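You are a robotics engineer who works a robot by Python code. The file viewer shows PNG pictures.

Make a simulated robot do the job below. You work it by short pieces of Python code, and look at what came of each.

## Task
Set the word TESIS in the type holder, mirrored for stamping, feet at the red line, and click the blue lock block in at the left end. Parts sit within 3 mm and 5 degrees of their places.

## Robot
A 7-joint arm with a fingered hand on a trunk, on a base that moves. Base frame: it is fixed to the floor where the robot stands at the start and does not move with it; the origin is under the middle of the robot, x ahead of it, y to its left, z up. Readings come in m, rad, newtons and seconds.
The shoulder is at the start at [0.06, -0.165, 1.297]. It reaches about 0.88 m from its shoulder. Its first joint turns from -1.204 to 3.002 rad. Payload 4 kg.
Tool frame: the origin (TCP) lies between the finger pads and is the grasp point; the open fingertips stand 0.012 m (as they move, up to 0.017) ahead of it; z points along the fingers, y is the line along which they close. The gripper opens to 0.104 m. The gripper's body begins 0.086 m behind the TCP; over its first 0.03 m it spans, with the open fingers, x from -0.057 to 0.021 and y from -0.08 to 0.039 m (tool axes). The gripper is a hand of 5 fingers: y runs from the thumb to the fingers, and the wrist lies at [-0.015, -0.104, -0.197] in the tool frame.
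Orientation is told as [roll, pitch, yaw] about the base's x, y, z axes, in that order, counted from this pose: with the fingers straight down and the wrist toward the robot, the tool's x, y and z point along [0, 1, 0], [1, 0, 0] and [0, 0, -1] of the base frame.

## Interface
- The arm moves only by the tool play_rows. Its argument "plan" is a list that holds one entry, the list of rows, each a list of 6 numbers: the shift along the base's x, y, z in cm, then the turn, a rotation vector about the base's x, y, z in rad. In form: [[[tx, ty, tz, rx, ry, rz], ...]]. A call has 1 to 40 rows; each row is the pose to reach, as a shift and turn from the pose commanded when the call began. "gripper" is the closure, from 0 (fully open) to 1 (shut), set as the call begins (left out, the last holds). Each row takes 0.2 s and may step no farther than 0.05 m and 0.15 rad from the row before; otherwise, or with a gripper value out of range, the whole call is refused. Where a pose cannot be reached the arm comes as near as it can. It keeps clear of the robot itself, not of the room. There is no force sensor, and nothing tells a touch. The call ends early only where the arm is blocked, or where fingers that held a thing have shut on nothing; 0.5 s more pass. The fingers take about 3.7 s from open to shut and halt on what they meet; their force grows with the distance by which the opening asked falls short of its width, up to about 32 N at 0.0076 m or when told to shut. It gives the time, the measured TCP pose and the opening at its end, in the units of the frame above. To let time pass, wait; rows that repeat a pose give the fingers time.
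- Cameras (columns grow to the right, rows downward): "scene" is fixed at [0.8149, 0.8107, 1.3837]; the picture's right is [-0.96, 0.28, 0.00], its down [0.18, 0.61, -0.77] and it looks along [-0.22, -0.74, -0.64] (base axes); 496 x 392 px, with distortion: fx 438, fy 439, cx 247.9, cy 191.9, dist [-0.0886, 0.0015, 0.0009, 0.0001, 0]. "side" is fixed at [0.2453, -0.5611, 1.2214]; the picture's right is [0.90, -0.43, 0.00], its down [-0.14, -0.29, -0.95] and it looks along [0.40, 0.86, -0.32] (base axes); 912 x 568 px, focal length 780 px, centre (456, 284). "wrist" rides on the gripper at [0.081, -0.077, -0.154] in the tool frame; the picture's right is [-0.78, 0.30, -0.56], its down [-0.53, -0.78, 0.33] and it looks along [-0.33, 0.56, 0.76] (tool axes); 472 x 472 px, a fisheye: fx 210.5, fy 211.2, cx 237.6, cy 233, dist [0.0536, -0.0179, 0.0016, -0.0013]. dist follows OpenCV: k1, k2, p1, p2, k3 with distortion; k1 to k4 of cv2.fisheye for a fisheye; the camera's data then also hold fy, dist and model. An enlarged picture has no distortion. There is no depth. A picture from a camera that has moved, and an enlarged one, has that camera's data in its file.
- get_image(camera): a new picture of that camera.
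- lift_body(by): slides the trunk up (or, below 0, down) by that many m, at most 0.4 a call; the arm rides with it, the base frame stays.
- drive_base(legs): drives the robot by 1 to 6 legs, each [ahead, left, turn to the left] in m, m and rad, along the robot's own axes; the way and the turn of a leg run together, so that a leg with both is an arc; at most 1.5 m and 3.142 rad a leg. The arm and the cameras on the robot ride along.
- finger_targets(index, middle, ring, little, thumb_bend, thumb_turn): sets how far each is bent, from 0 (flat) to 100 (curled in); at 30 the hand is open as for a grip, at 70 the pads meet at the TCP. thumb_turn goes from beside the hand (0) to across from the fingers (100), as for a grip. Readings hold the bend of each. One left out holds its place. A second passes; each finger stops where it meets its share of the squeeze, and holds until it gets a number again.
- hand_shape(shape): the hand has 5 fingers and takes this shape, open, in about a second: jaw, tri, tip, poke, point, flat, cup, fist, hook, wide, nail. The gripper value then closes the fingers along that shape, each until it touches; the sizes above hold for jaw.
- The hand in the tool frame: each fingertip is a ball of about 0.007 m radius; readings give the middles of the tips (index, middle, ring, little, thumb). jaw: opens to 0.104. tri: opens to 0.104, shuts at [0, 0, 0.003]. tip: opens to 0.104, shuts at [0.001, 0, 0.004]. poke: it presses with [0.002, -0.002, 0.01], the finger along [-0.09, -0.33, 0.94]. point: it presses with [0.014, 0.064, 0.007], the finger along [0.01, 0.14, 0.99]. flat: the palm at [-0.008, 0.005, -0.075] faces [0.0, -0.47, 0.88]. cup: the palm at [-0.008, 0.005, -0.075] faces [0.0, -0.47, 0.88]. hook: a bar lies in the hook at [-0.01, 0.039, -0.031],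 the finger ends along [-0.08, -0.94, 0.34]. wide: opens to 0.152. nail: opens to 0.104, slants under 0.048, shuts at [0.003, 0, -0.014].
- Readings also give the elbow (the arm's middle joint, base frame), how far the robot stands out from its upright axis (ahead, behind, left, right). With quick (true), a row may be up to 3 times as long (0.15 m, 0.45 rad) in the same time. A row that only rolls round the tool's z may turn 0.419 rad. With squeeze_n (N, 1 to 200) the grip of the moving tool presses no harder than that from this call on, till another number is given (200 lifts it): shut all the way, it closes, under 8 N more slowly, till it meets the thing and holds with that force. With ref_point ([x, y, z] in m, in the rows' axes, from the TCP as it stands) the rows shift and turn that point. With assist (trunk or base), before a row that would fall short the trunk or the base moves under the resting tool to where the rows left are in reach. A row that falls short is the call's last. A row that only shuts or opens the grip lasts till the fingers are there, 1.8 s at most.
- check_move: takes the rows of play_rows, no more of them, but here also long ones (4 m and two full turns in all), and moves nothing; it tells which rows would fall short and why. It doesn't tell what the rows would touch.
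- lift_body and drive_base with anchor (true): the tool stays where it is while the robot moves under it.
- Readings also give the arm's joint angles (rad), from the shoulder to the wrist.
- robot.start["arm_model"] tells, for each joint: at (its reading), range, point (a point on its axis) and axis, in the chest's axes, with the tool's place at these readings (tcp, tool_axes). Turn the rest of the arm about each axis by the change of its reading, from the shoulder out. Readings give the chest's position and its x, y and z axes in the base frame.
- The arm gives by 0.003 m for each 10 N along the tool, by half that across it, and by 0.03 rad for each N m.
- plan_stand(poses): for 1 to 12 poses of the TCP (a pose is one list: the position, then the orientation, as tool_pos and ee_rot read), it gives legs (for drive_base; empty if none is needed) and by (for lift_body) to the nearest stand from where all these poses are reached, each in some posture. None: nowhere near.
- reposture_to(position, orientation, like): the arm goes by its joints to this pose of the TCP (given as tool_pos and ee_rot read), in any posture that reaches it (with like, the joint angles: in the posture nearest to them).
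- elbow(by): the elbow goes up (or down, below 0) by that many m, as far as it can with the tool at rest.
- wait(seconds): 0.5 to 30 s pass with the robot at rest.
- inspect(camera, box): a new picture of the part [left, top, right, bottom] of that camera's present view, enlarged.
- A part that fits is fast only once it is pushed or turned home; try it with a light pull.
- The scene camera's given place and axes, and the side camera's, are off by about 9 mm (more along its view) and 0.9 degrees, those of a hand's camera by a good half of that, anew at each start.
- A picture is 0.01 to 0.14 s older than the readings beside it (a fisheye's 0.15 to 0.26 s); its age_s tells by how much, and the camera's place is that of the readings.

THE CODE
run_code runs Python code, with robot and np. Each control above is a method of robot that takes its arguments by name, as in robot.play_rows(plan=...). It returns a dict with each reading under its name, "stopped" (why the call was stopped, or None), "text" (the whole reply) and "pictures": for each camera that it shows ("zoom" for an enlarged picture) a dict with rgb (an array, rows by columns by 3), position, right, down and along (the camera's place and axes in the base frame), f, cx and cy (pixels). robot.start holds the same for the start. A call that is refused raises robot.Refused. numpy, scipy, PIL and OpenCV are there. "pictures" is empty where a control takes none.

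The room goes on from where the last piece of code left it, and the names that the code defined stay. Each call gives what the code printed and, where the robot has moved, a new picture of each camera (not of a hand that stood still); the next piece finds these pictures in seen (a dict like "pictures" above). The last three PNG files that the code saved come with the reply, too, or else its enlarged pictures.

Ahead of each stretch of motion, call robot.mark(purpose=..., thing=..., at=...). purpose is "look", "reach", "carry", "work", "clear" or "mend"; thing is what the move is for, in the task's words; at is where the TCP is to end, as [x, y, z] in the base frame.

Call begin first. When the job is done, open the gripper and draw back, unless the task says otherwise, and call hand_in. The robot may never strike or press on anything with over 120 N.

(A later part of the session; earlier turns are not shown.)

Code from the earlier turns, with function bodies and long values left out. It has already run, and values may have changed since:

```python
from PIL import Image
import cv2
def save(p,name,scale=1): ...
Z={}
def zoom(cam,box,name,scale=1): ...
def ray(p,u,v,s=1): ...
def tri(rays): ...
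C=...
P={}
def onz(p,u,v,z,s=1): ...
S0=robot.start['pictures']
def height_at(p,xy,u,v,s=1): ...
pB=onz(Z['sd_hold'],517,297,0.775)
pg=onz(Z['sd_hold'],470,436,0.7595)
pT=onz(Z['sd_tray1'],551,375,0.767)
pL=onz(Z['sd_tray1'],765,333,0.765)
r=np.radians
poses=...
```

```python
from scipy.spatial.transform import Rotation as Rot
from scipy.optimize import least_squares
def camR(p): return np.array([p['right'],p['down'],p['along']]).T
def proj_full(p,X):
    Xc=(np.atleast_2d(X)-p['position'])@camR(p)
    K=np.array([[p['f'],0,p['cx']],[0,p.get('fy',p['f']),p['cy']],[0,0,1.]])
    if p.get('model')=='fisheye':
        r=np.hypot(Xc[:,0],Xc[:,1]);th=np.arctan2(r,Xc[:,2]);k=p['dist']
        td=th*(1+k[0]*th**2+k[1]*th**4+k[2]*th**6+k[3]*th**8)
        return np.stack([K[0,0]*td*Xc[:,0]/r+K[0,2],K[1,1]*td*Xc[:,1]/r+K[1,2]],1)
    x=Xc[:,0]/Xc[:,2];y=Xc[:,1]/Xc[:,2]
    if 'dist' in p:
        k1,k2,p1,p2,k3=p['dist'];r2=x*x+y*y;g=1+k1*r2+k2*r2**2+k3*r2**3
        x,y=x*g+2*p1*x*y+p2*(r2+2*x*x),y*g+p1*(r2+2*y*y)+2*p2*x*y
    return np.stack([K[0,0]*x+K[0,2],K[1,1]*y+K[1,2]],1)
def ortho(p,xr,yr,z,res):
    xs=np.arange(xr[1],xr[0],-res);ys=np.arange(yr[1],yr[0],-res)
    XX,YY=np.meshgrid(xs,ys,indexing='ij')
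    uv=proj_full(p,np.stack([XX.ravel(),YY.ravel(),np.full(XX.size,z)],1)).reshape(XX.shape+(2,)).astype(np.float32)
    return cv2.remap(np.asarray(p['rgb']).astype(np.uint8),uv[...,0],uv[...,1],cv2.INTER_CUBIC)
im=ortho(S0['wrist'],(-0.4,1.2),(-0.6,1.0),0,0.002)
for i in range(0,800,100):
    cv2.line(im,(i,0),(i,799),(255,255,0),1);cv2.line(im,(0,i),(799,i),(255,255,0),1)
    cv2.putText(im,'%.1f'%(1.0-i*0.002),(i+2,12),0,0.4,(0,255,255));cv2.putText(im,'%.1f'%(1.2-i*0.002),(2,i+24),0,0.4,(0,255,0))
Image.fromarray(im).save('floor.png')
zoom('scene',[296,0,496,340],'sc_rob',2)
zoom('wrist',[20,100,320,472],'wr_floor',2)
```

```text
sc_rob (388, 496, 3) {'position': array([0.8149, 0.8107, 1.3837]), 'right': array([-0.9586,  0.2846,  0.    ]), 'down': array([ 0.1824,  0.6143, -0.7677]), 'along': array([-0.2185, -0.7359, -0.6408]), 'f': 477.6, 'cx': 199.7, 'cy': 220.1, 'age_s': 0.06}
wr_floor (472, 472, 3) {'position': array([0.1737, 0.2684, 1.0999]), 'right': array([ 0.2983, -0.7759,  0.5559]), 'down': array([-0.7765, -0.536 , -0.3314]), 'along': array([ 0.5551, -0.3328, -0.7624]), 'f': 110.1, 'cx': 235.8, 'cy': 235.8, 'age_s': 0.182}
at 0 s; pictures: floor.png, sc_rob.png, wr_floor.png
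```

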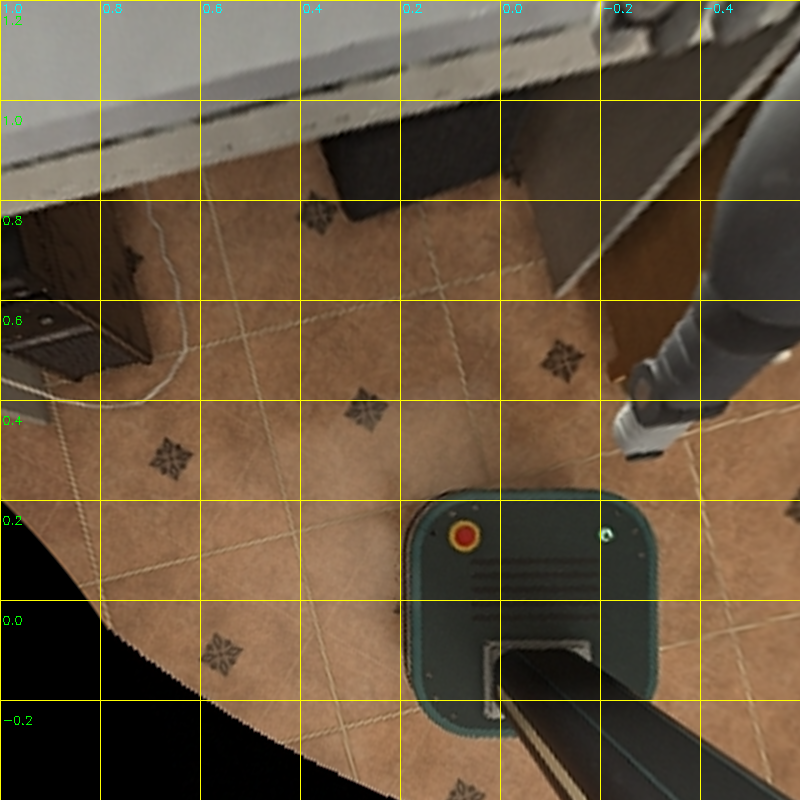

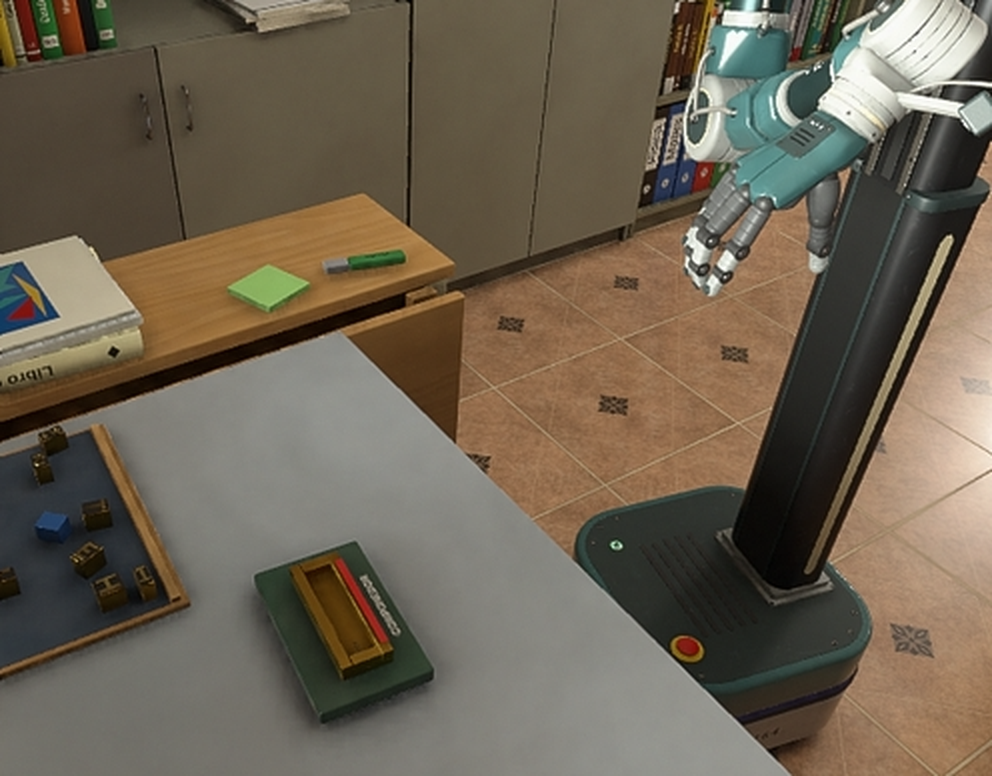

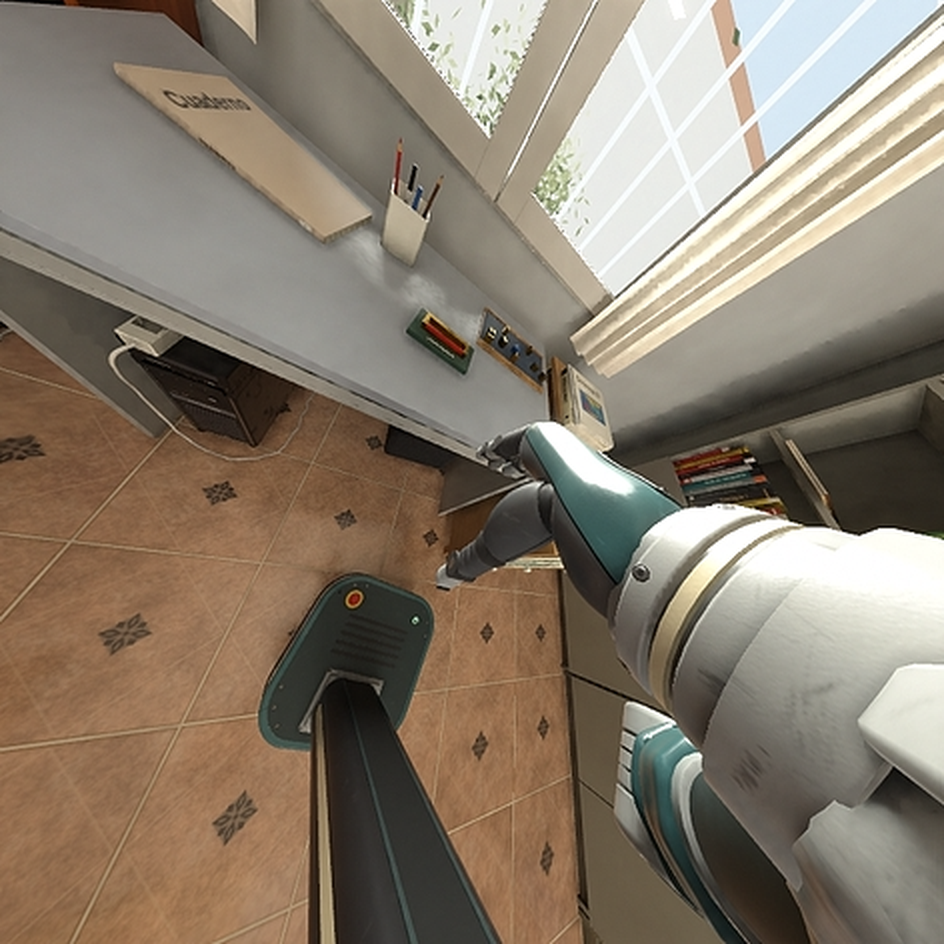

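```python
AM=robot.start['arm_model']
q0=np.array(AM['at']);RNG=np.array(AM['range']);PT=np.array(AM['point']);AX=np.array(AM['axis']);AX=AX/np.linalg.norm(AX,axis=1)[:,None]
R0=np.array([[0,1,0],[1,0,0],[0,0,-1.]]).T
def rod(a,t):
    K=np.array([[0,-a[2],a[1]],[a[2],0,-a[0]],[-a[1],a[0],0]]);return np.eye(3)+np.sin(t)*K+(1-np.cos(t))*K@K
def fk(q):
    R=np.eye(3);t=np.zeros(3);pts=[]
    for i in range(7):
        pts.append(R@PT[i]+t)
        Ri=rod(AX[i],q[i]-q0[i]);ti=PT[i]-Ri@PT[i]
        t=R@ti+t;R=R@Ri
    return R@np.array(AM['tcp'])+t,R@np.array(AM['tool_axes']).T,np.array(pts)
def Rtool(rpy): return Rot.from_euler('xyz',rpy).as_matrix()@R0
def ik(p,R,stand,qi,wm=0.02):
    Rb=rod([0,0,1],stand[2]);pc=Rb.T@(np.array(p)-np.array([stand[0],stand[1],stand[3]]));Rc=Rb.T@R
    mid=RNG.mean(1);half=(RNG[:,1]-RNG[:,0])/2
    def f(q):
        a,B,_=fk(q)
        return np.r_[(a-pc)*10,Rot.from_matrix(B@Rc.T).as_rotvec()*2,wm*((q-mid)/half)**3]
    s=least_squares(f,np.clip(qi,RNG[:,0]+1e-3,RNG[:,1]-1e-3),bounds=(RNG[:,0],RNG[:,1]),max_nfev=40)
    a,B,pts=fk(s.x)
    return s.x,np.linalg.norm(a-pc),np.min(np.minimum(s.x-RNG[:,0],RNG[:,1]-s.x)),Rb@pts[3]+np.array([stand[0],stand[1],stand[3]])
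import time
t=time.time()
for stand in [(0.40,0.28,0.0,1.30),(0.40,0.28,0.0,1.2)]:
    print(stand)
    for nm,p in [('T',[0.902,0.116,0.765]),('hold',[0.72,0.265,0.785])]:
        qq,_,_,_=ik(p,Rtool([0,0,0]),stand,q0)
        for ys in (range(0,200,30),range(-30,-200,-30)):
            q=qq
            for y in ys:
                q,e,m,el=ik(p,Rtool([0,0,r(y)]),stand,q)
                print(nm,y,q.round(2),round(e,4),round(m,2),el.round(2))
print(time.time()-t)
```

```text
(0.4, 0.28, 0.0, 1.3)
T 0 [ 0.29  0.68 -0.84  1.65  0.17 -0.91  0.91] 0.0 0.87 [ 0.55 -0.09  1.04]
T 30 [ 0.33  0.75 -0.83  1.56  0.72 -0.66  0.1 ] 0.0 0.95 [ 0.56 -0.11  1.06]
T 60 [ 0.47  0.75 -0.89  1.38  1.38 -0.76 -0.86] 0.0 1.14 [ 0.59 -0.1   1.07]
T 90 [ 0.59  0.63 -0.87  1.13  1.57 -1.13 -1.5 ] 0.0 0.88 [ 0.63 -0.07  1.07]
T 120 [ 0.81  0.52 -1.14  0.87  1.7  -1.38 -1.98] 0.0 0.63 [ 0.68 -0.04  1.1 ]
T 150 [ 0.95  0.37 -1.38  0.64  1.7  -1.57 -2.43] 0.0 0.44 [0.73 0.01 1.12]
T 180 [ 1.02  0.26 -1.58  0.59  1.61 -1.66 -2.81] 0.0 0.19 [0.74 0.05 1.13]
T -30 [ 0.18  0.41 -0.6   1.62 -0.16 -1.26  1.2 ] 0.0 0.75 [ 0.53 -0.01  0.99]
T -60 [ 0.19  0.14 -0.42  1.49 -0.44 -1.52  1.46] 0.0 0.48 [0.54 0.08 0.97]
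T -90 [ 0.3  -0.04 -0.27  1.27 -0.59 -1.73  1.79] 0.0 0.27 [0.58 0.14 0.98]
T -120 [ 0.46 -0.16 -0.05  1.01 -0.65 -1.87  2.16] 0.0 0.14 [0.63 0.17 1.01]
T -150 [ 0.67 -0.27  0.43  0.75 -0.84 -1.88  2.52] 0.0 0.13 [0.68 0.2  1.05]
T -180 [ 1.02 -0.31  1.59  0.59 -1.61 -1.66  2.86] 0.0 0.09 [0.74 0.2  1.13]
hold 0 [-0.15  0.41 -0.87  2.04 -0.39 -1.26  1.01] 0.0 0.47 [ 0.42 -0.01  0.98]
hold 30 [ 0.07  0.66 -1.04  2.06 -0.03 -0.98  0.72] 0.0 0.45 [ 0.49 -0.08  1.02]
hold 60 [ 0.17  0.74 -1.03  2.    0.52 -0.79 -0.  ] 0.0 0.51 [ 0.51 -0.1   1.04]
hold 90 [ 0.34  0.72 -1.09  1.87  1.07 -0.88 -0.76] 0.0 0.64 [ 0.56 -0.1   1.05]
hold 120 [ 0.57  0.66 -1.26  1.72  1.39 -1.09 -1.28] 0.0 0.79 [ 0.62 -0.08  1.07]
hold 150 [ 0.79  0.54 -1.49  1.59  1.55 -1.29 -1.69] 0.0 0.72 [ 0.67 -0.04  1.09]
hold 180 [ 0.95  0.39 -1.71  1.49  1.6  -1.45 -2.04] 0.0 0.56 [0.72 0.01 1.11]
hold -30 [-0.26  0.12 -0.74  1.95 -0.7  -1.47  1.26] 0.0 0.52 [0.39 0.09 0.97]
hold -60 [-0.24 -0.1  -0.66  1.81 -0.87 -1.7   1.58] 0.0 0.3 [0.39 0.16 0.97]
hold -90 [-0.16 -0.26 -0.54  1.66 -0.91 -1.93  1.93] 0.0 0.08 [0.43 0.21 0.98]
hold -120 [-0.1  -0.4  -0.33  1.57 -0.89 -2.01  2.27] 0.006 0.0 [0.45 0.25 0.99]
hold -150 [-0.08 -0.4  -0.21  1.58 -0.65 -2.01  2.73] 0.0242 0.0 [0.45 0.25 0.99]
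hold -180 [-0.07 -0.4  -0.03  1.64 -0.39 -2.01  3.  ] 0.0351 0.0 [0.46 0.25 0.99]
(0.4, 0.28, 0.0, 1.2)
T 0 [ 0.31  0.75 -0.71  1.91  0.3  -1.16  0.83] 0.0 0.6 [ 0.55 -0.11  0.96]
T 30 [ 0.49  0.93 -0.91  1.82  0.78 -0.81  0.28] 0.0 0.69 [ 0.57 -0.15  1.01]
T 60 [ 0.56  0.9  -0.89  1.65  1.36 -0.87 -0.62] 0.0 0.87 [ 0.59 -0.14  1.02]
T 90 [ 0.72  0.81 -0.97  1.42  1.66 -1.16 -1.27] 0.0 0.85 [ 0.63 -0.12  1.02]
T 120 [ 0.95  0.7  -1.24  1.2   1.82 -1.41 -1.76] 0.0 0.6 [ 0.68 -0.09  1.05]
T 150 [ 1.12  0.57 -1.51  1.04  1.87 -1.6  -2.2 ] 0.0 0.41 [ 0.73 -0.05  1.07]
T 180 [ 1.23  0.46 -1.72  1.01  1.81 -1.71 -2.59] 0.0 0.3 [ 0.75 -0.02  1.09]
T -30 [ 0.16  0.34 -0.42  1.88 -0.15 -1.52  0.96] 0.0 0.49 [0.53 0.01 0.88]
T -60 [ 0.19  0.01 -0.26  1.75 -0.57 -1.71  1.16] 0.0 0.3 [0.54 0.12 0.87]
T -90 [ 0.3  -0.17 -0.13  1.55 -0.81 -1.89  1.49] 0.0 0.12 [0.58 0.18 0.89]
T -120 [ 0.47 -0.32  0.13  1.32 -0.98 -2.01  1.85] 0.0 0.0 [0.62 0.22 0.92]
T -150 [ 0.71 -0.4   0.56  1.05 -1.12 -2.01  2.27] 0.0154 0.0 [0.68 0.24 0.97]
T -180 [ 0.96 -0.4   1.08  0.89 -1.27 -2.01  2.71] 0.0105 0.0 [0.73 0.23 1.02]
hold 0 [-0.24  0.25 -0.71  2.32 -0.39 -1.49  0.68] 0.0 0.19 [0.4  0.04 0.87]
hold 30 [ 0.09  0.67 -0.93  2.34  0.1  -1.27  0.63] 0.0 0.17 [ 0.5  -0.08  0.93]
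hold 60 [ 0.38  0.85 -1.1   2.27  0.58 -0.98  0.2 ] 0.0 0.24 [ 0.56 -0.13  0.98]
hold 90 [ 0.55  0.84 -1.16  2.13  1.12 -0.97 -0.51] 0.0 0.38 [ 0.59 -0.13  1.  ]
hold 120 [ 0.78  0.76 -1.32  1.97  1.49 -1.14 -1.07] 0.0 0.54 [ 0.65 -0.1   1.02]
hold 150 [ 0.99  0.62 -1.53  1.83  1.69 -1.33 -1.51] 0.0 0.68 [ 0.7  -0.07  1.04]
hold 180 [ 1.16  0.46 -1.74  1.74  1.77 -1.48 -1.89] 0.0 0.53 [ 0.75 -0.02  1.07]
hold -30 [-0.3  -0.02 -0.7   2.22 -0.8  -1.64  0.96] 0.0 0.3 [0.37 0.14 0.87]
hold -60 [-0.27 -0.23 -0.66  2.06 -1.04 -1.85  1.29] 0.0 0.16 [0.39 0.2  0.88]
hold -90 [-0.21 -0.4  -0.54  1.92 -1.16 -2.01  1.63] 0.0026 0.0 [0.41 0.26 0.89]
hold -120 [-0.25 -0.4  -0.46  1.94 -1.04 -2.01  2.09] 0.027 0.0 [0.4  0.26 0.9 ]
hold -150 [-0.26 -0.4  -0.37  1.97 -0.8  -2.01  2.61] 0.0453 0.0 [0.4  0.25 0.9 ]
hold -180 [-0.26 -0.4  -0.23  2.03 -0.48 -2.01  3.  ] 0.055 0.0 [0.4  0.25 0.89]
1.9131722450256348
at 0 s; pictures: none, as the robot has not moved
```

```python
tasks=[([0.902,0.116,0.765],-89),([0.72,0.265,0.785],98),([0.913,0.172,0.765],38),([0.718,0.28,0.785],8),([0.939,-0.008,0.765],23),([0.867,0.214,0.765],102),([0.951,0.032,0.765],101),([0.942,0.121,0.765],-31),([0.708,0.34,0.785],8)]
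res=[]
for sx in (0.34,0.38,0.42):
  for sy in (0.22,0.28,0.33):
    for h in (0,0.2):
      for sz in (1.298,):
        st=(sx,sy,h,sz);ms=[];es=[]
        for p,y in tasks:
            q,_,_,_=ik(p,Rtool([0,0,r(y/2)]),st,np.array([0.29,0.68,-0.84,1.65,0.17,-0.91,0.91]))
            q,e,m,el=ik(p,Rtool([0,0,r(y)]),st,q);ms.append(m);es.append(q[3])
        print(st,np.round(ms,2),round(min(es),2))
# top-down rectified faces
cen={'T':(0.902,0.116),'E':(0.913,0.172),'I':(0.867,0.2145),'Sa':(0.951,0.032),'Sb':(0.939,-0.008)}
rows=[]
for cams in (('sd_tray1','sd_tray2'),('sc_tray1','sc_tray2')):
    rows.append(np.hstack([ortho(Z[cams[k[0]=='S']],(c[0]-0.02,c[0]+0.01999),(c[1]-0.02,c[1]+0.01999),0.767,0.000125)[:320,:320] for k,c in cen.items()]))
Image.fromarray(np.clip(np.vstack(rows)*1.6,0,255).astype(np.uint8)).save('faces.png')
```

```text
(0.34, 0.22, 0, 1.298) [0.29 0.89 0.86 0.67 1.04 0.7  0.09 0.71 0.56] 0.12
(0.34, 0.22, 0.2, 1.298) [0.29 0.78 1.06 0.58 1.23 0.94 0.13 0.74 0.63] 0.16
(0.34, 0.28, 0, 1.298) [0.32 0.85 0.95 0.57 1.03 0.8  0.09 0.8  0.65] 0.12
(0.34, 0.28, 0.2, 1.298) [0.35 0.75 1.11 0.49 1.15 0.92 0.09 0.81 0.56] 0.13
(0.34, 0.33, 0, 1.298) [0.38 0.84 1.02 0.52 0.91 0.78 0.09 0.88 0.57] 0.12
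(0.34, 0.33, 0.2, 1.298) [0.4  0.74 1.14 0.45 1.03 0.83 0.09 0.87 0.49] 0.12
(0.38, 0.22, 0, 1.298) [0.23 0.77 0.92 0.59 1.13 0.81 0.4  0.71 0.55] 0.44
(0.38, 0.22, 0.2, 1.298) [0.25 0.67 0.96 0.52 1.07 1.   0.69 0.69 0.6 ] 0.74
(0.38, 0.28, 0, 1.298) [0.29 0.73 1.02 0.5  1.18 0.89 0.1  0.77 0.58] 0.14
(0.38, 0.28, 0.2, 1.298) [0.31 0.64 0.97 0.43 1.17 0.99 0.52 0.76 0.5 ] 0.55
(0.38, 0.33, 0, 1.298) [0.34 0.72 1.1  0.44 1.11 0.84 0.09 0.84 0.5 ] 0.13
(0.38, 0.33, 0.2, 1.298) [0.37 0.63 0.99 0.38 1.2  0.96 0.13 0.83 0.43] 0.17
(0.42, 0.22, 0, 1.298) [0.2  0.66 0.94 0.53 1.03 0.88 0.72 0.66 0.54] 0.83
(0.42, 0.22, 0.2, 1.298) [0.22 0.57 0.83 0.47 0.94 1.05 0.75 0.67 0.58] 1.0
(0.42, 0.28, 0, 1.298) [0.27 0.62 0.93 0.44 1.11 0.93 0.64 0.74 0.52] 0.69
(0.42, 0.28, 0.2, 1.298) [0.29 0.54 0.84 0.38 1.03 1.04 0.68 0.73 0.46] 0.88
(0.42, 0.33, 0, 1.298) [0.32 0.61 0.95 0.38 1.21 0.89 0.44 0.8  0.44] 0.48
(0.42, 0.33, 0.2, 1.298) [0.34 0.53 0.86 0.33 1.13 1.06 0.61 0.8  0.38] 0.72
at 0 s; pictures: faces.png
```

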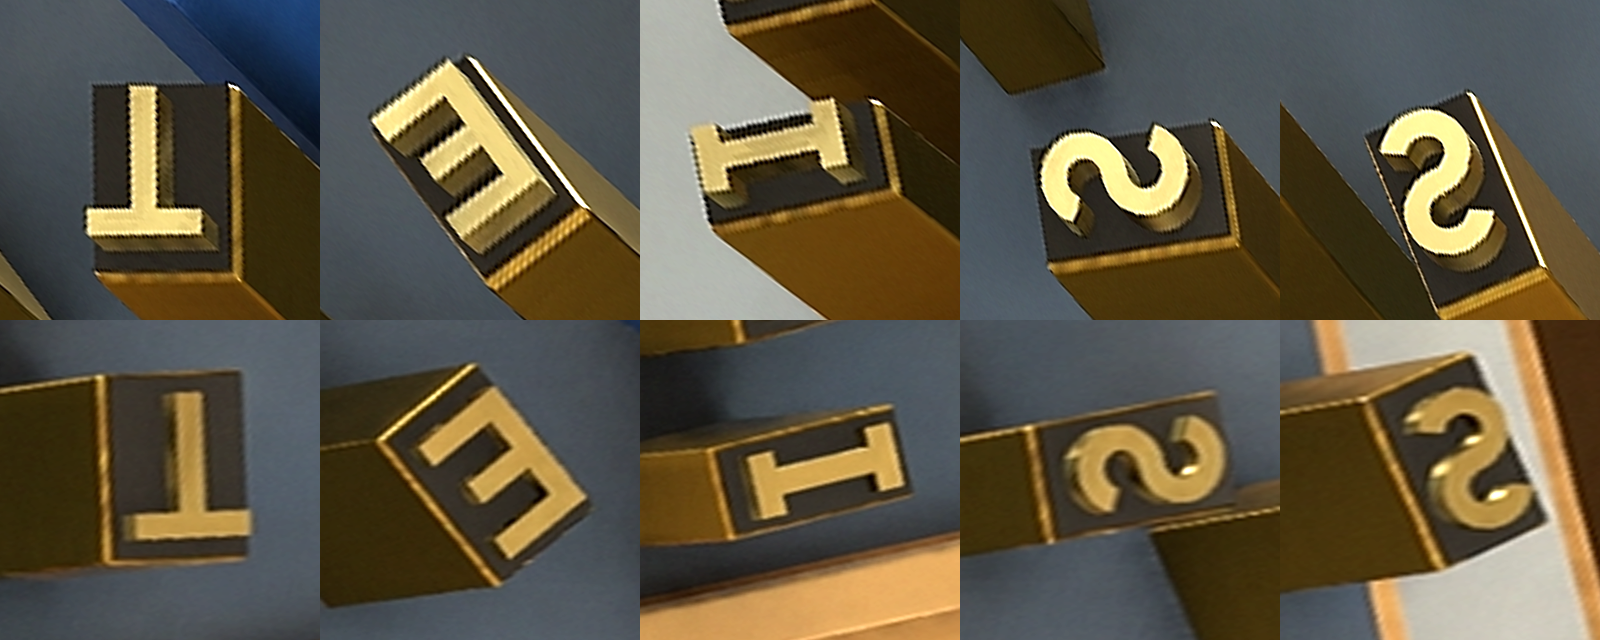

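```python
LOG=[dict(robot.start)]
Z0=dict(Z)
robot.mark(purpose='reach',thing='type T',at=[0.902,0.116,0.80])
a=robot.hand_shape(shape='tip');print(a['text'])
st=robot.drive_base(legs=[[0.42,0.22,0.2]]);print(st['text'])
```

```text
t: 0.9
tool_pos: [0.25, 0.1872, 0.9464]
ee_rot: [0.001, 0.001, 0.001]
finger_gap: 0.1033
shape: tip
bend: [31.0, 90.0, 92.0, 92.0, 30.0, 97.0]
fingertips: [[-0.0006, 0.0586, 0.0029], [-0.0089, -0.0021, -0.0424], [-0.0249, -0.0081, -0.0495], [-0.036, -0.0092, -0.0548], [0.0004, -0.0587, 0.0019]]
joint angles: [0.119, -0.157, -1.356, 2.039, -0.606, -1.991, 1.047]
elbow: [0.1034, -0.0926, 0.9676]
trunk travel left (down, up): [-0.792, 0.118]
robot x, y, heading: [-0.0002, 0.0053, -0.001]
stands out: [0.318, 0.24, 0.24, 0.24]
chest position: [0.0003, 0.0005, 1.2978]
chest axes: [[1.0, 0.0, -0.0007], [0.0, 1.0, 0.0002], [0.0007, -0.0002, 1.0]]
t: 4.2
tool_pos: [0.614, 0.4877, 0.9468]
ee_rot: [-0.002, 0.003, 0.188]
finger_gap: 0.1041
shape: tip
bend: [30.0, 93.0, 95.0, 96.0, 30.0, 97.0]
fingertips: [[0.0005, 0.0574, 0.0014], [-0.0084, -0.003, -0.0474], [-0.0254, -0.0084, -0.0553], [-0.036, -0.0079, -0.0624], [-0.0005, -0.0599, 0.0012]]
joint angles: [0.119, -0.157, -1.356, 2.039, -0.606, -1.991, 1.047]
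elbow: [0.5247, 0.1848, 0.9668]
trunk travel left (down, up): [-0.792, 0.118]
robot x, y, heading: [0.4037, 0.2567, 0.19]
stands out: [0.319, 0.24, 0.24, 0.24]
chest position: [0.404, 0.2546, 1.2966]
chest axes: [[0.9822, 0.188, -0.0009], [-0.188, 0.9822, 0.0001], [0.0009, 0.0001, 1.0]]
at 4 s; pictures: scene, wrist, side
```

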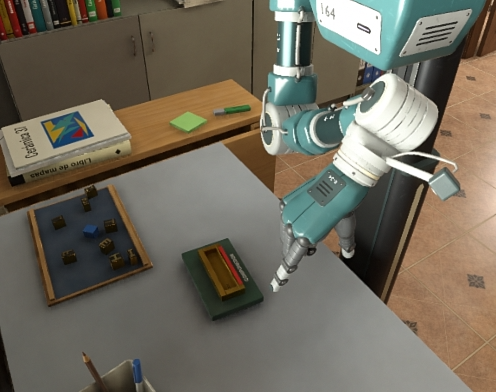

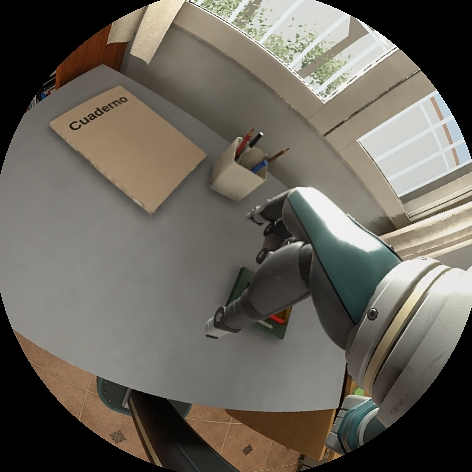

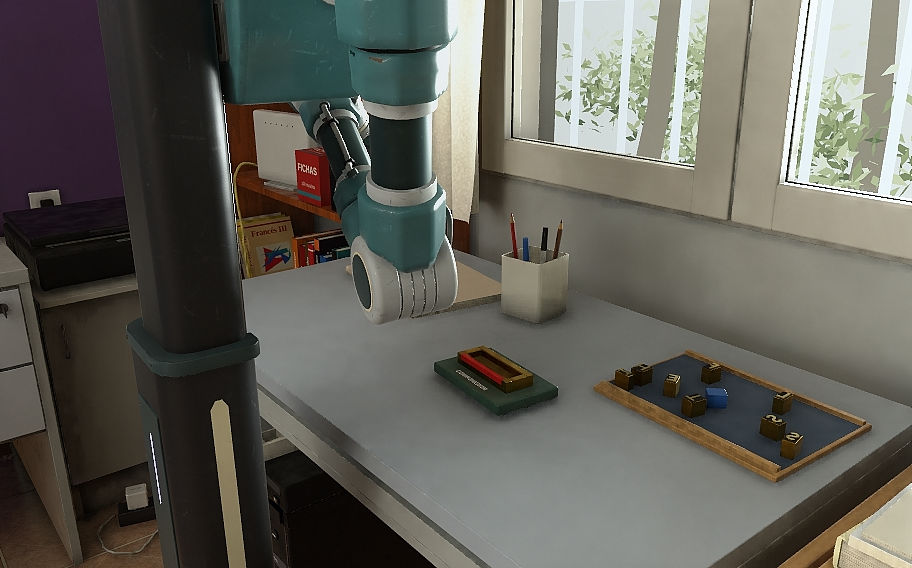

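```python
CAM0={k:dict(S0[k]) for k in ('scene','side')}
SIZE={'scene':(496,392),'side':(912,568),'wrist':(472,472)}
def zoom_at(cam,X,name,mag=6,scale=None,pic=None,sv=True):
    p=pic if pic is not None else (CAM0[cam] if cam!='wrist' else robot.get_image(camera='wrist')['pictures']['wrist'])
    u,v=proj_full(p,np.array(X))[0];W,H=SIZE[cam];w=W/mag;h=H/mag
    l=int(round(np.clip(u-w/2,0,W-w)));t=int(round(np.clip(v-h/2,0,H-h)))
    q=robot.inspect(camera=cam,box=[l,t,min(W,int(l+np.ceil(w))),min(H,int(t+np.ceil(h)))])['pictures']['zoom'];q['cam']=cam;Z[name]=q
    if sv: save(q,name+'.png',scale or (1 if cam=='side' else 2))
    return q
for k in Z: Z[k]['cam']={'sc':'scene','sd':'side','wr':'wrist'}[k[:2]]
ST={0:robot.start,1:st};WR={0:S0['wrist'],1:seen['wrist']}
zoom_at('scene',[0.614,0.4877,0.99],'sc_hand1',3)
def path(p0,y0,wps,step=0.03,dang=0.13):
    pass
rows=[]
for s in np.linspace(0,1,17)[1:]:
    rows.append([100*(0.902-0.614)*s,100*(0.116-0.4877)*s,100*(0.81-0.9468)*s,0,0,(r(-89)-0.188)*s])
print(robot.check_move(plan=[rows])['text'])
zoom('wrist',[40,70,300,230],'wr1',2);Z['wr1']['cam']='wrist'
zoom('wrist',[190,180,310,350],'wr1b',2);Z['wr1b']['cam']='wrist'
```

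```text
every row is in reach
fingertips at the last pose, as now bent (base frame): [[0.902, 0.056, 0.808], [0.892, 0.117, 0.857], [0.876, 0.122, 0.865], [0.865, 0.121, 0.872], [0.9, 0.174, 0.808]]
wr1 (472, 472, 3) {'position': array([0.5241, 0.5506, 1.0997]), 'right': array([ 0.4368, -0.7072,  0.5559]), 'down': array([-0.6636, -0.6706, -0.3316]), 'along': array([ 0.6073, -0.224 , -0.7622]), 'f': 187.5, 'cx': 401.9, 'cy': 401.9, 'age_s': 0.162}
wr1b (472, 472, 3) {'position': array([0.5241, 0.5506, 1.0997]), 'right': array([ 0.4368, -0.7072,  0.5559]), 'down': array([-0.6636, -0.6706, -0.3316]), 'along': array([ 0.6073, -0.224 , -0.7622]), 'f': 526.1, 'cx': 199.0, 'cy': 139.0, 'age_s': 0.162}
at 4 s; pictures: scene, wrist, side, sc_hand1.png, wr1.png, wr1b.png
```

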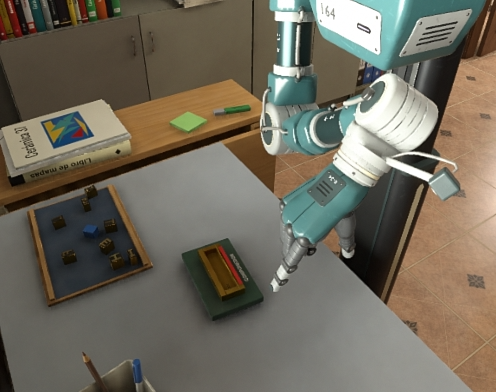

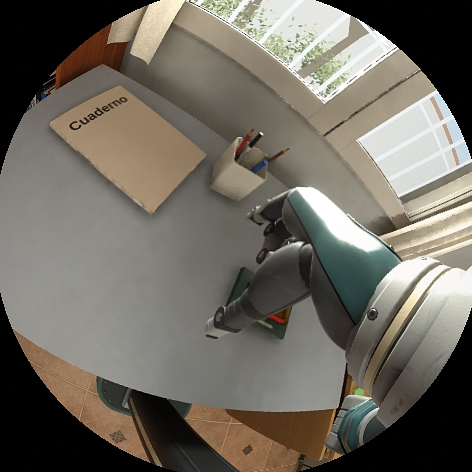

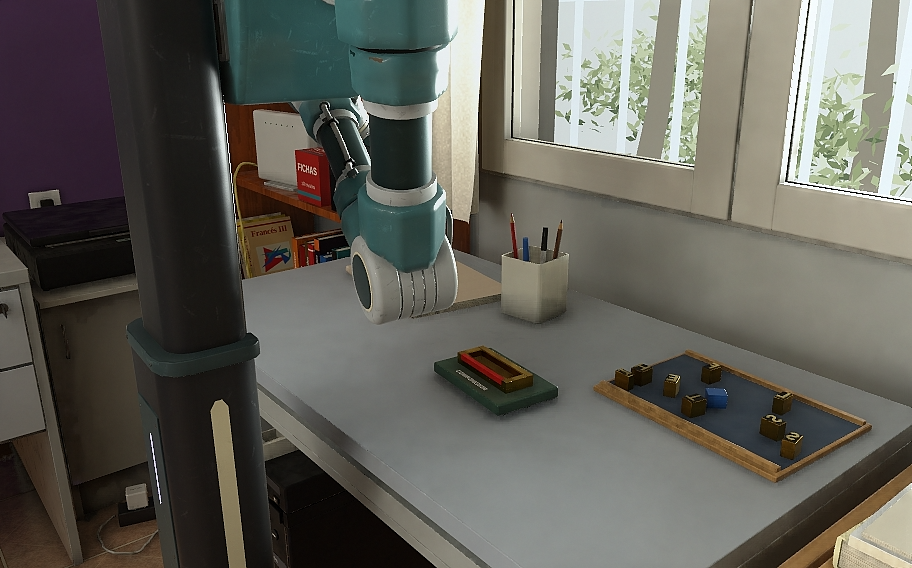

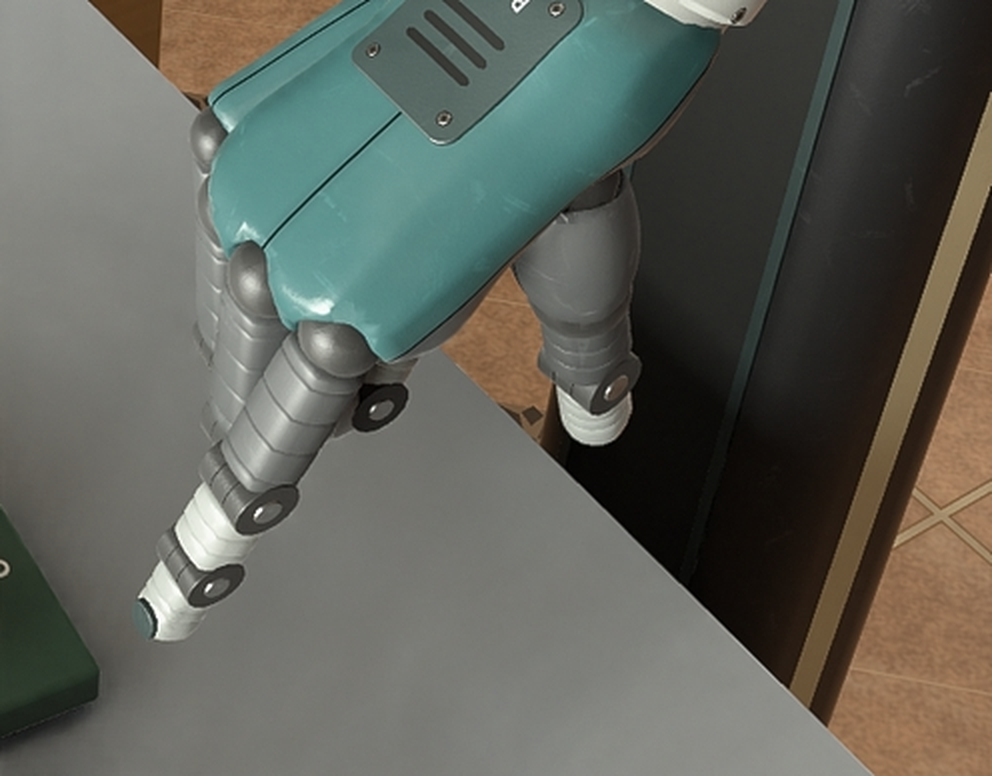

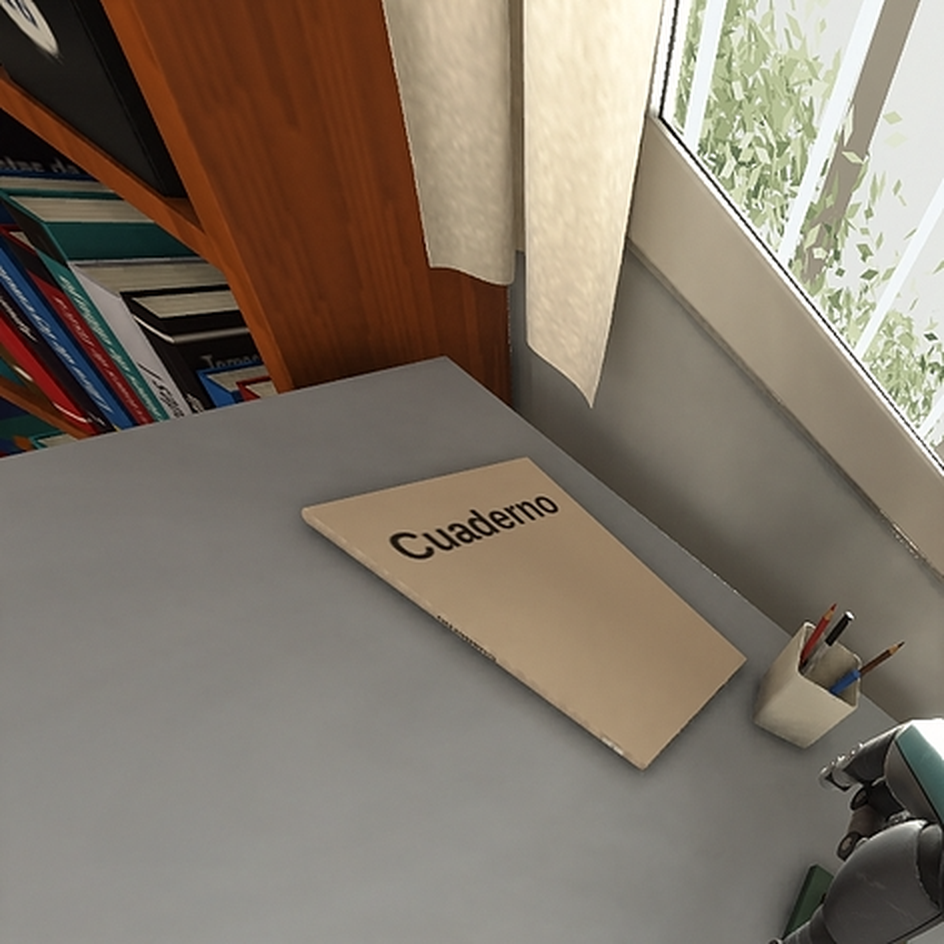

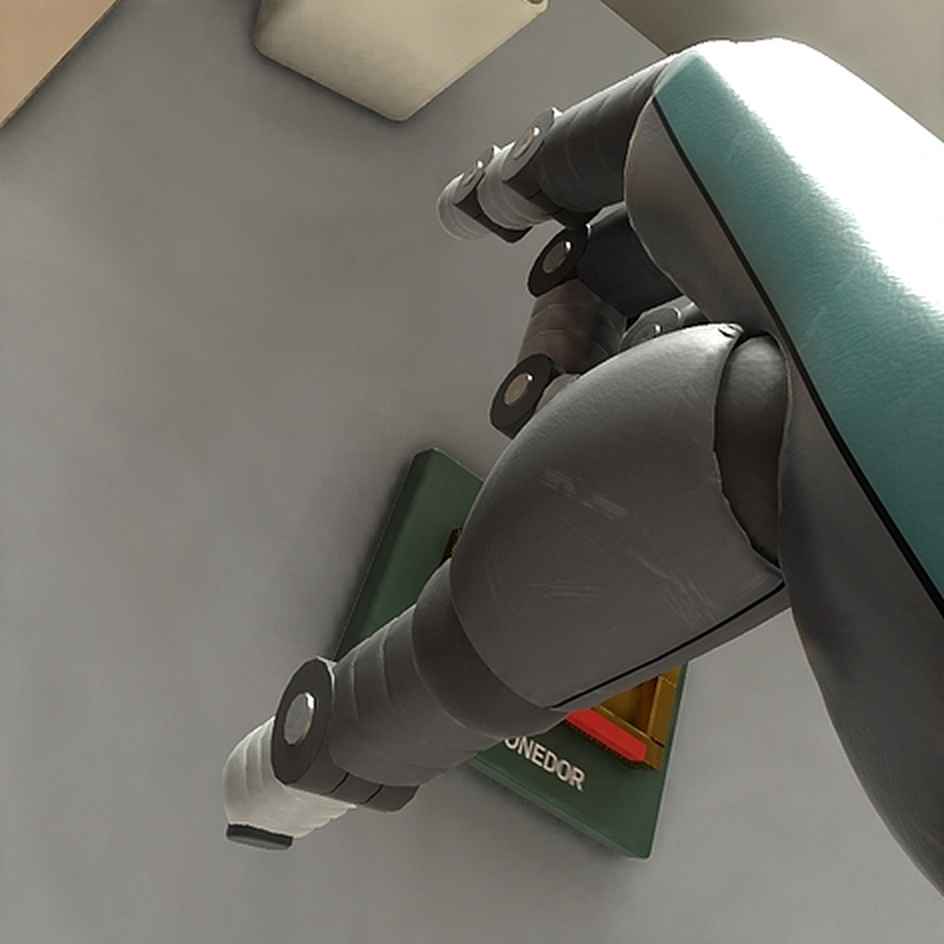

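```python
from scipy.interpolate import PchipInterpolator
CMD={'p':np.array([0.614,0.4877,0.9468]),'rpy':np.array([0,0,0.189])}
HIST=[]
def rows_from(samples):
    Rc=Rot.from_euler('xyz',CMD['rpy']);rows=[];prev=np.zeros(3)
    for s in samples:
        rv=(Rot.from_euler('xyz',s[3:])*Rc.inv()).as_rotvec()
        n=np.linalg.norm(rv)
        if n>1e-6:
            alt=rv*(1-2*np.pi/n)
            if np.linalg.norm(alt-prev)<np.linalg.norm(rv-prev): rv=alt
        prev=rv
        rows.append([float(x) for x in np.r_[100*(s[:3]-CMD['p']),rv]])
    return rows
def full(w):
    w=list(w)
    return np.array(w[:3]+([0,0,r(w[3])] if len(w)==4 else [r(x) for x in w[3:]]),float)
def samples(wps,step=0.03,dang=0.12,ease=True,n=None):
    W=np.array([np.r_[CMD['p'],CMD['rpy']]]+[full(w) for w in wps])
    steps=step if hasattr(step,'__len__') else [step]*len(wps)
    d=np.array([max(np.linalg.norm(b[:3]-a[:3])/s,np.linalg.norm(b[3:]-a[3:])/dang,1e-3) for a,b,s in zip(W[:-1],W[1:],steps)])
    t=np.r_[0,np.cumsum(d)];f=PchipInterpolator(t,W,axis=0)
    N=n or max(1,int(np.ceil(t[-1])))
    while True:
        u=np.linspace(0,1,N+1)
        if ease and N>3: u=u-0.35*np.sin(2*np.pi*u)/(2*np.pi)
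        S=f(u*t[-1]);D=np.diff(S,axis=0)
        if np.linalg.norm(D[:,:3],axis=1).max()<0.048 and np.linalg.norm(D[:,3:],axis=1).max()<0.146: return S[1:]
        N+=1
def go(wps,step=0.03,dang=0.12,check=False,n=None,ease=True,**kw):
    global st
    S=samples(wps,step,dang,n=n,ease=ease);rows=rows_from(S)
    if check: 
        print(len(rows),robot.check_move(plan=[rows])['text']);return
    st=robot.play_rows(plan=[rows],**kw)
    CMD['p']=S[-1][:3].copy();CMD['rpy']=S[-1][3:].copy()
    HIST.append((dict(CMD),{k:v for k,v in st.items() if k!='pictures'}))
    print('rows',len(rows),'stopped',st['stopped'],'t',st['t'],'\n cmd',CMD['p'],np.degrees(CMD['rpy']),'\n meas',st['tool_pos'],np.degrees(st['ee_rot']),'gap',st['finger_gap'],'\n tips',st['fingertips'][0],st['fingertips'][4],'q',st['joint angles'],'chest',st['chest position'])
    return st
robot.mark(purpose='reach',thing='type T',at=[0.902,0.116,0.767])
go([[0.902,0.116,0.815,-89]],gripper=0.68)
ST[2]=st;WR[2]=st['pictures'].get('wrist')
zoom_at('scene',[0.902,0.13,0.82],'sc2',3)
zoom_at('side',[0.902,0.116,0.80],'sd2',4)
zoom_at('wrist',[0.902,0.116,0.79],'wr2',3)
```

```text
rows 17 stopped None t 8.7 
 cmd [0.902 0.116 0.815] [  0.   0. -89.] 
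 meas [0.9015, 0.1125, 0.8164] [  0.0573   0.3438 -88.923 ] gap 0.0331 
 tips [-0.0004, 0.0245, 0.0039] [0.0004, -0.0249, 0.0034] q [0.209, 0.028, -0.14, 1.574, -0.593, -1.922, 1.7] chest [0.4065, 0.2535, 1.2978]
at 9 s; pictures: scene, wrist, side, sc2.png, sd2.png, wr2.png
```

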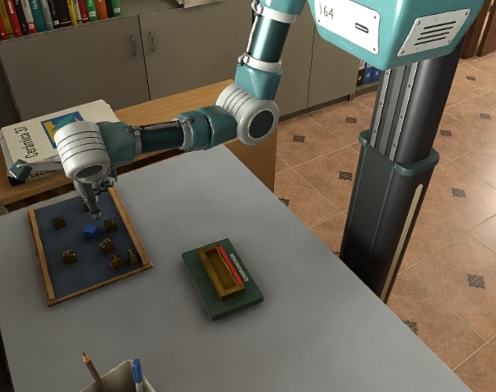

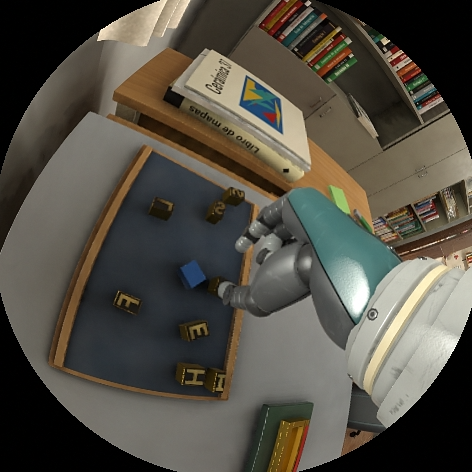

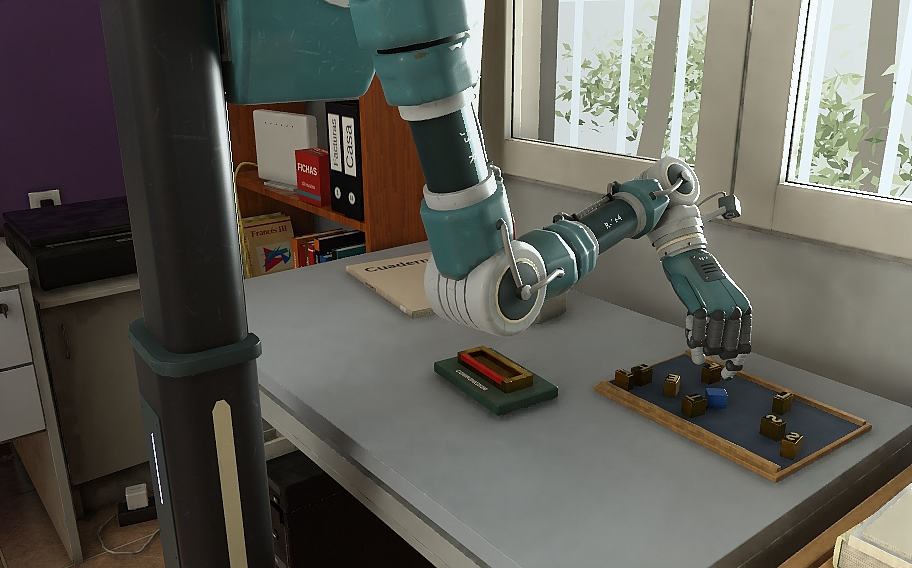

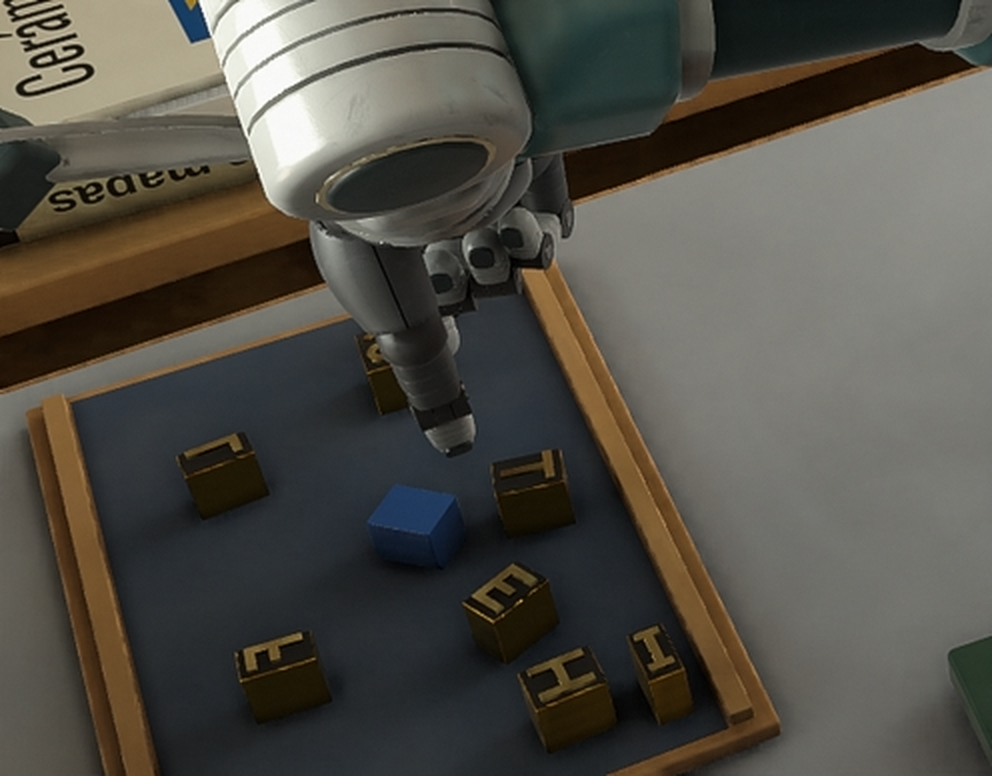

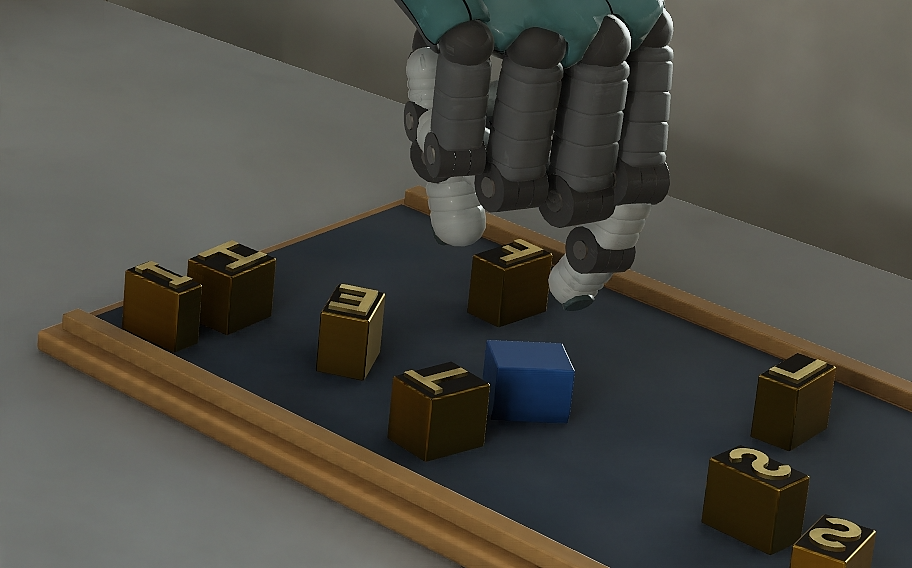

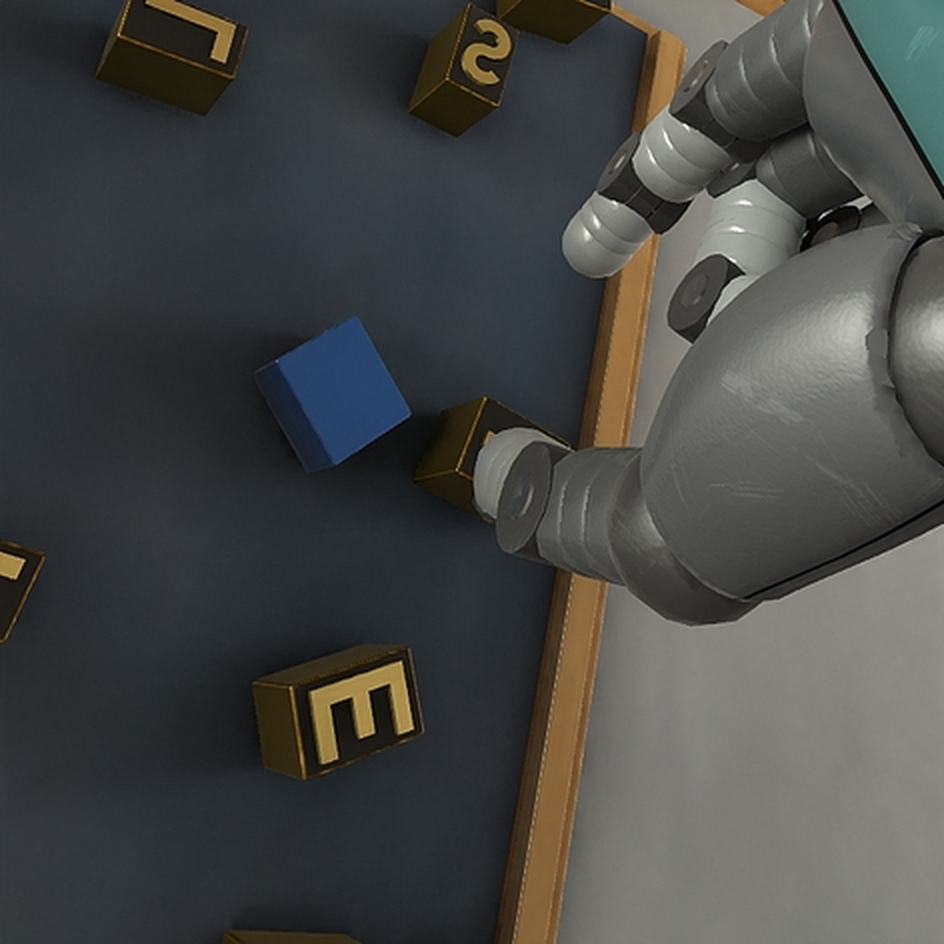

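```python
g=robot.get_image(camera='wrist');print(g['text']);print(g.keys(),g['pictures']['wrist']['position'],WR[2]['position'])
WR[2]=g['pictures']['wrist']
zoom('side',[640,225,792,320],'sd2b');Z['sd2b']['cam']='side'
zoom('wrist',[240,390,325,472],'wr2h',2);Z['wr2h']['cam']='wrist'
zoom('wrist',[100,275,240,410],'wr2c',2);Z['wr2c']['cam']='wrist'
```

```text
taken
Traceback (most recent call last):
  File "code12", line 2, in <module>
    g=robot.get_image(camera='wrist');print(g['text']);print(g.keys(),g['pictures']['wrist']['position'],WR[2]['position'])
                                                                                                         ~~~~~^^^^^^^^^^^^
TypeError: 'NoneType' object is not subscriptable
at 9 s; pictures: none, as the robot has not moved
```

```python
zoom('wrist',[135,135,260,240],'wr2d',2);Z['wr2d']['cam']='wrist'
zoom('wrist',[160,40,320,200],'wr2e',2);Z['wr2e']['cam']='wrist'
zoom('scene',[0,85,150,200],'sc_book',2);Z['sc_book']['cam']='scene'
```

```text
wr2d (472, 472, 3) {'position': array([0.9818, 0.1901, 0.971 ]), 'right': array([-0.77  , -0.314 ,  0.5553]), 'down': array([-0.5497,  0.7683, -0.328 ]), 'along': array([-0.3237, -0.5578, -0.7642]), 'f': 698.7, 'cx': 392.3, 'cy': 410.2, 'age_s': 0.172}
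wr2e (472, 472, 3) {'position': array([0.9818, 0.1901, 0.971 ]), 'right': array([-0.77  , -0.314 ,  0.5553]), 'down': array([-0.5497,  0.7683, -0.328 ]), 'along': array([-0.3237, -0.5578, -0.7642]), 'f': 407.4, 'cx': 228.3, 'cy': 535.9, 'age_s': 0.172}
sc_book (388, 496, 3) {'position': array([0.8149, 0.8107, 1.3837]), 'right': array([-0.9586,  0.2846,  0.    ]), 'down': array([ 0.1824,  0.6143, -0.7677]), 'along': array([-0.2185, -0.7359, -0.6408]), 'f': 1366.5, 'cx': 802.9, 'cy': 354.1, 'age_s': 0.05}
at 9 s; pictures: wr2d.png, wr2e.png, sc_book.png
```

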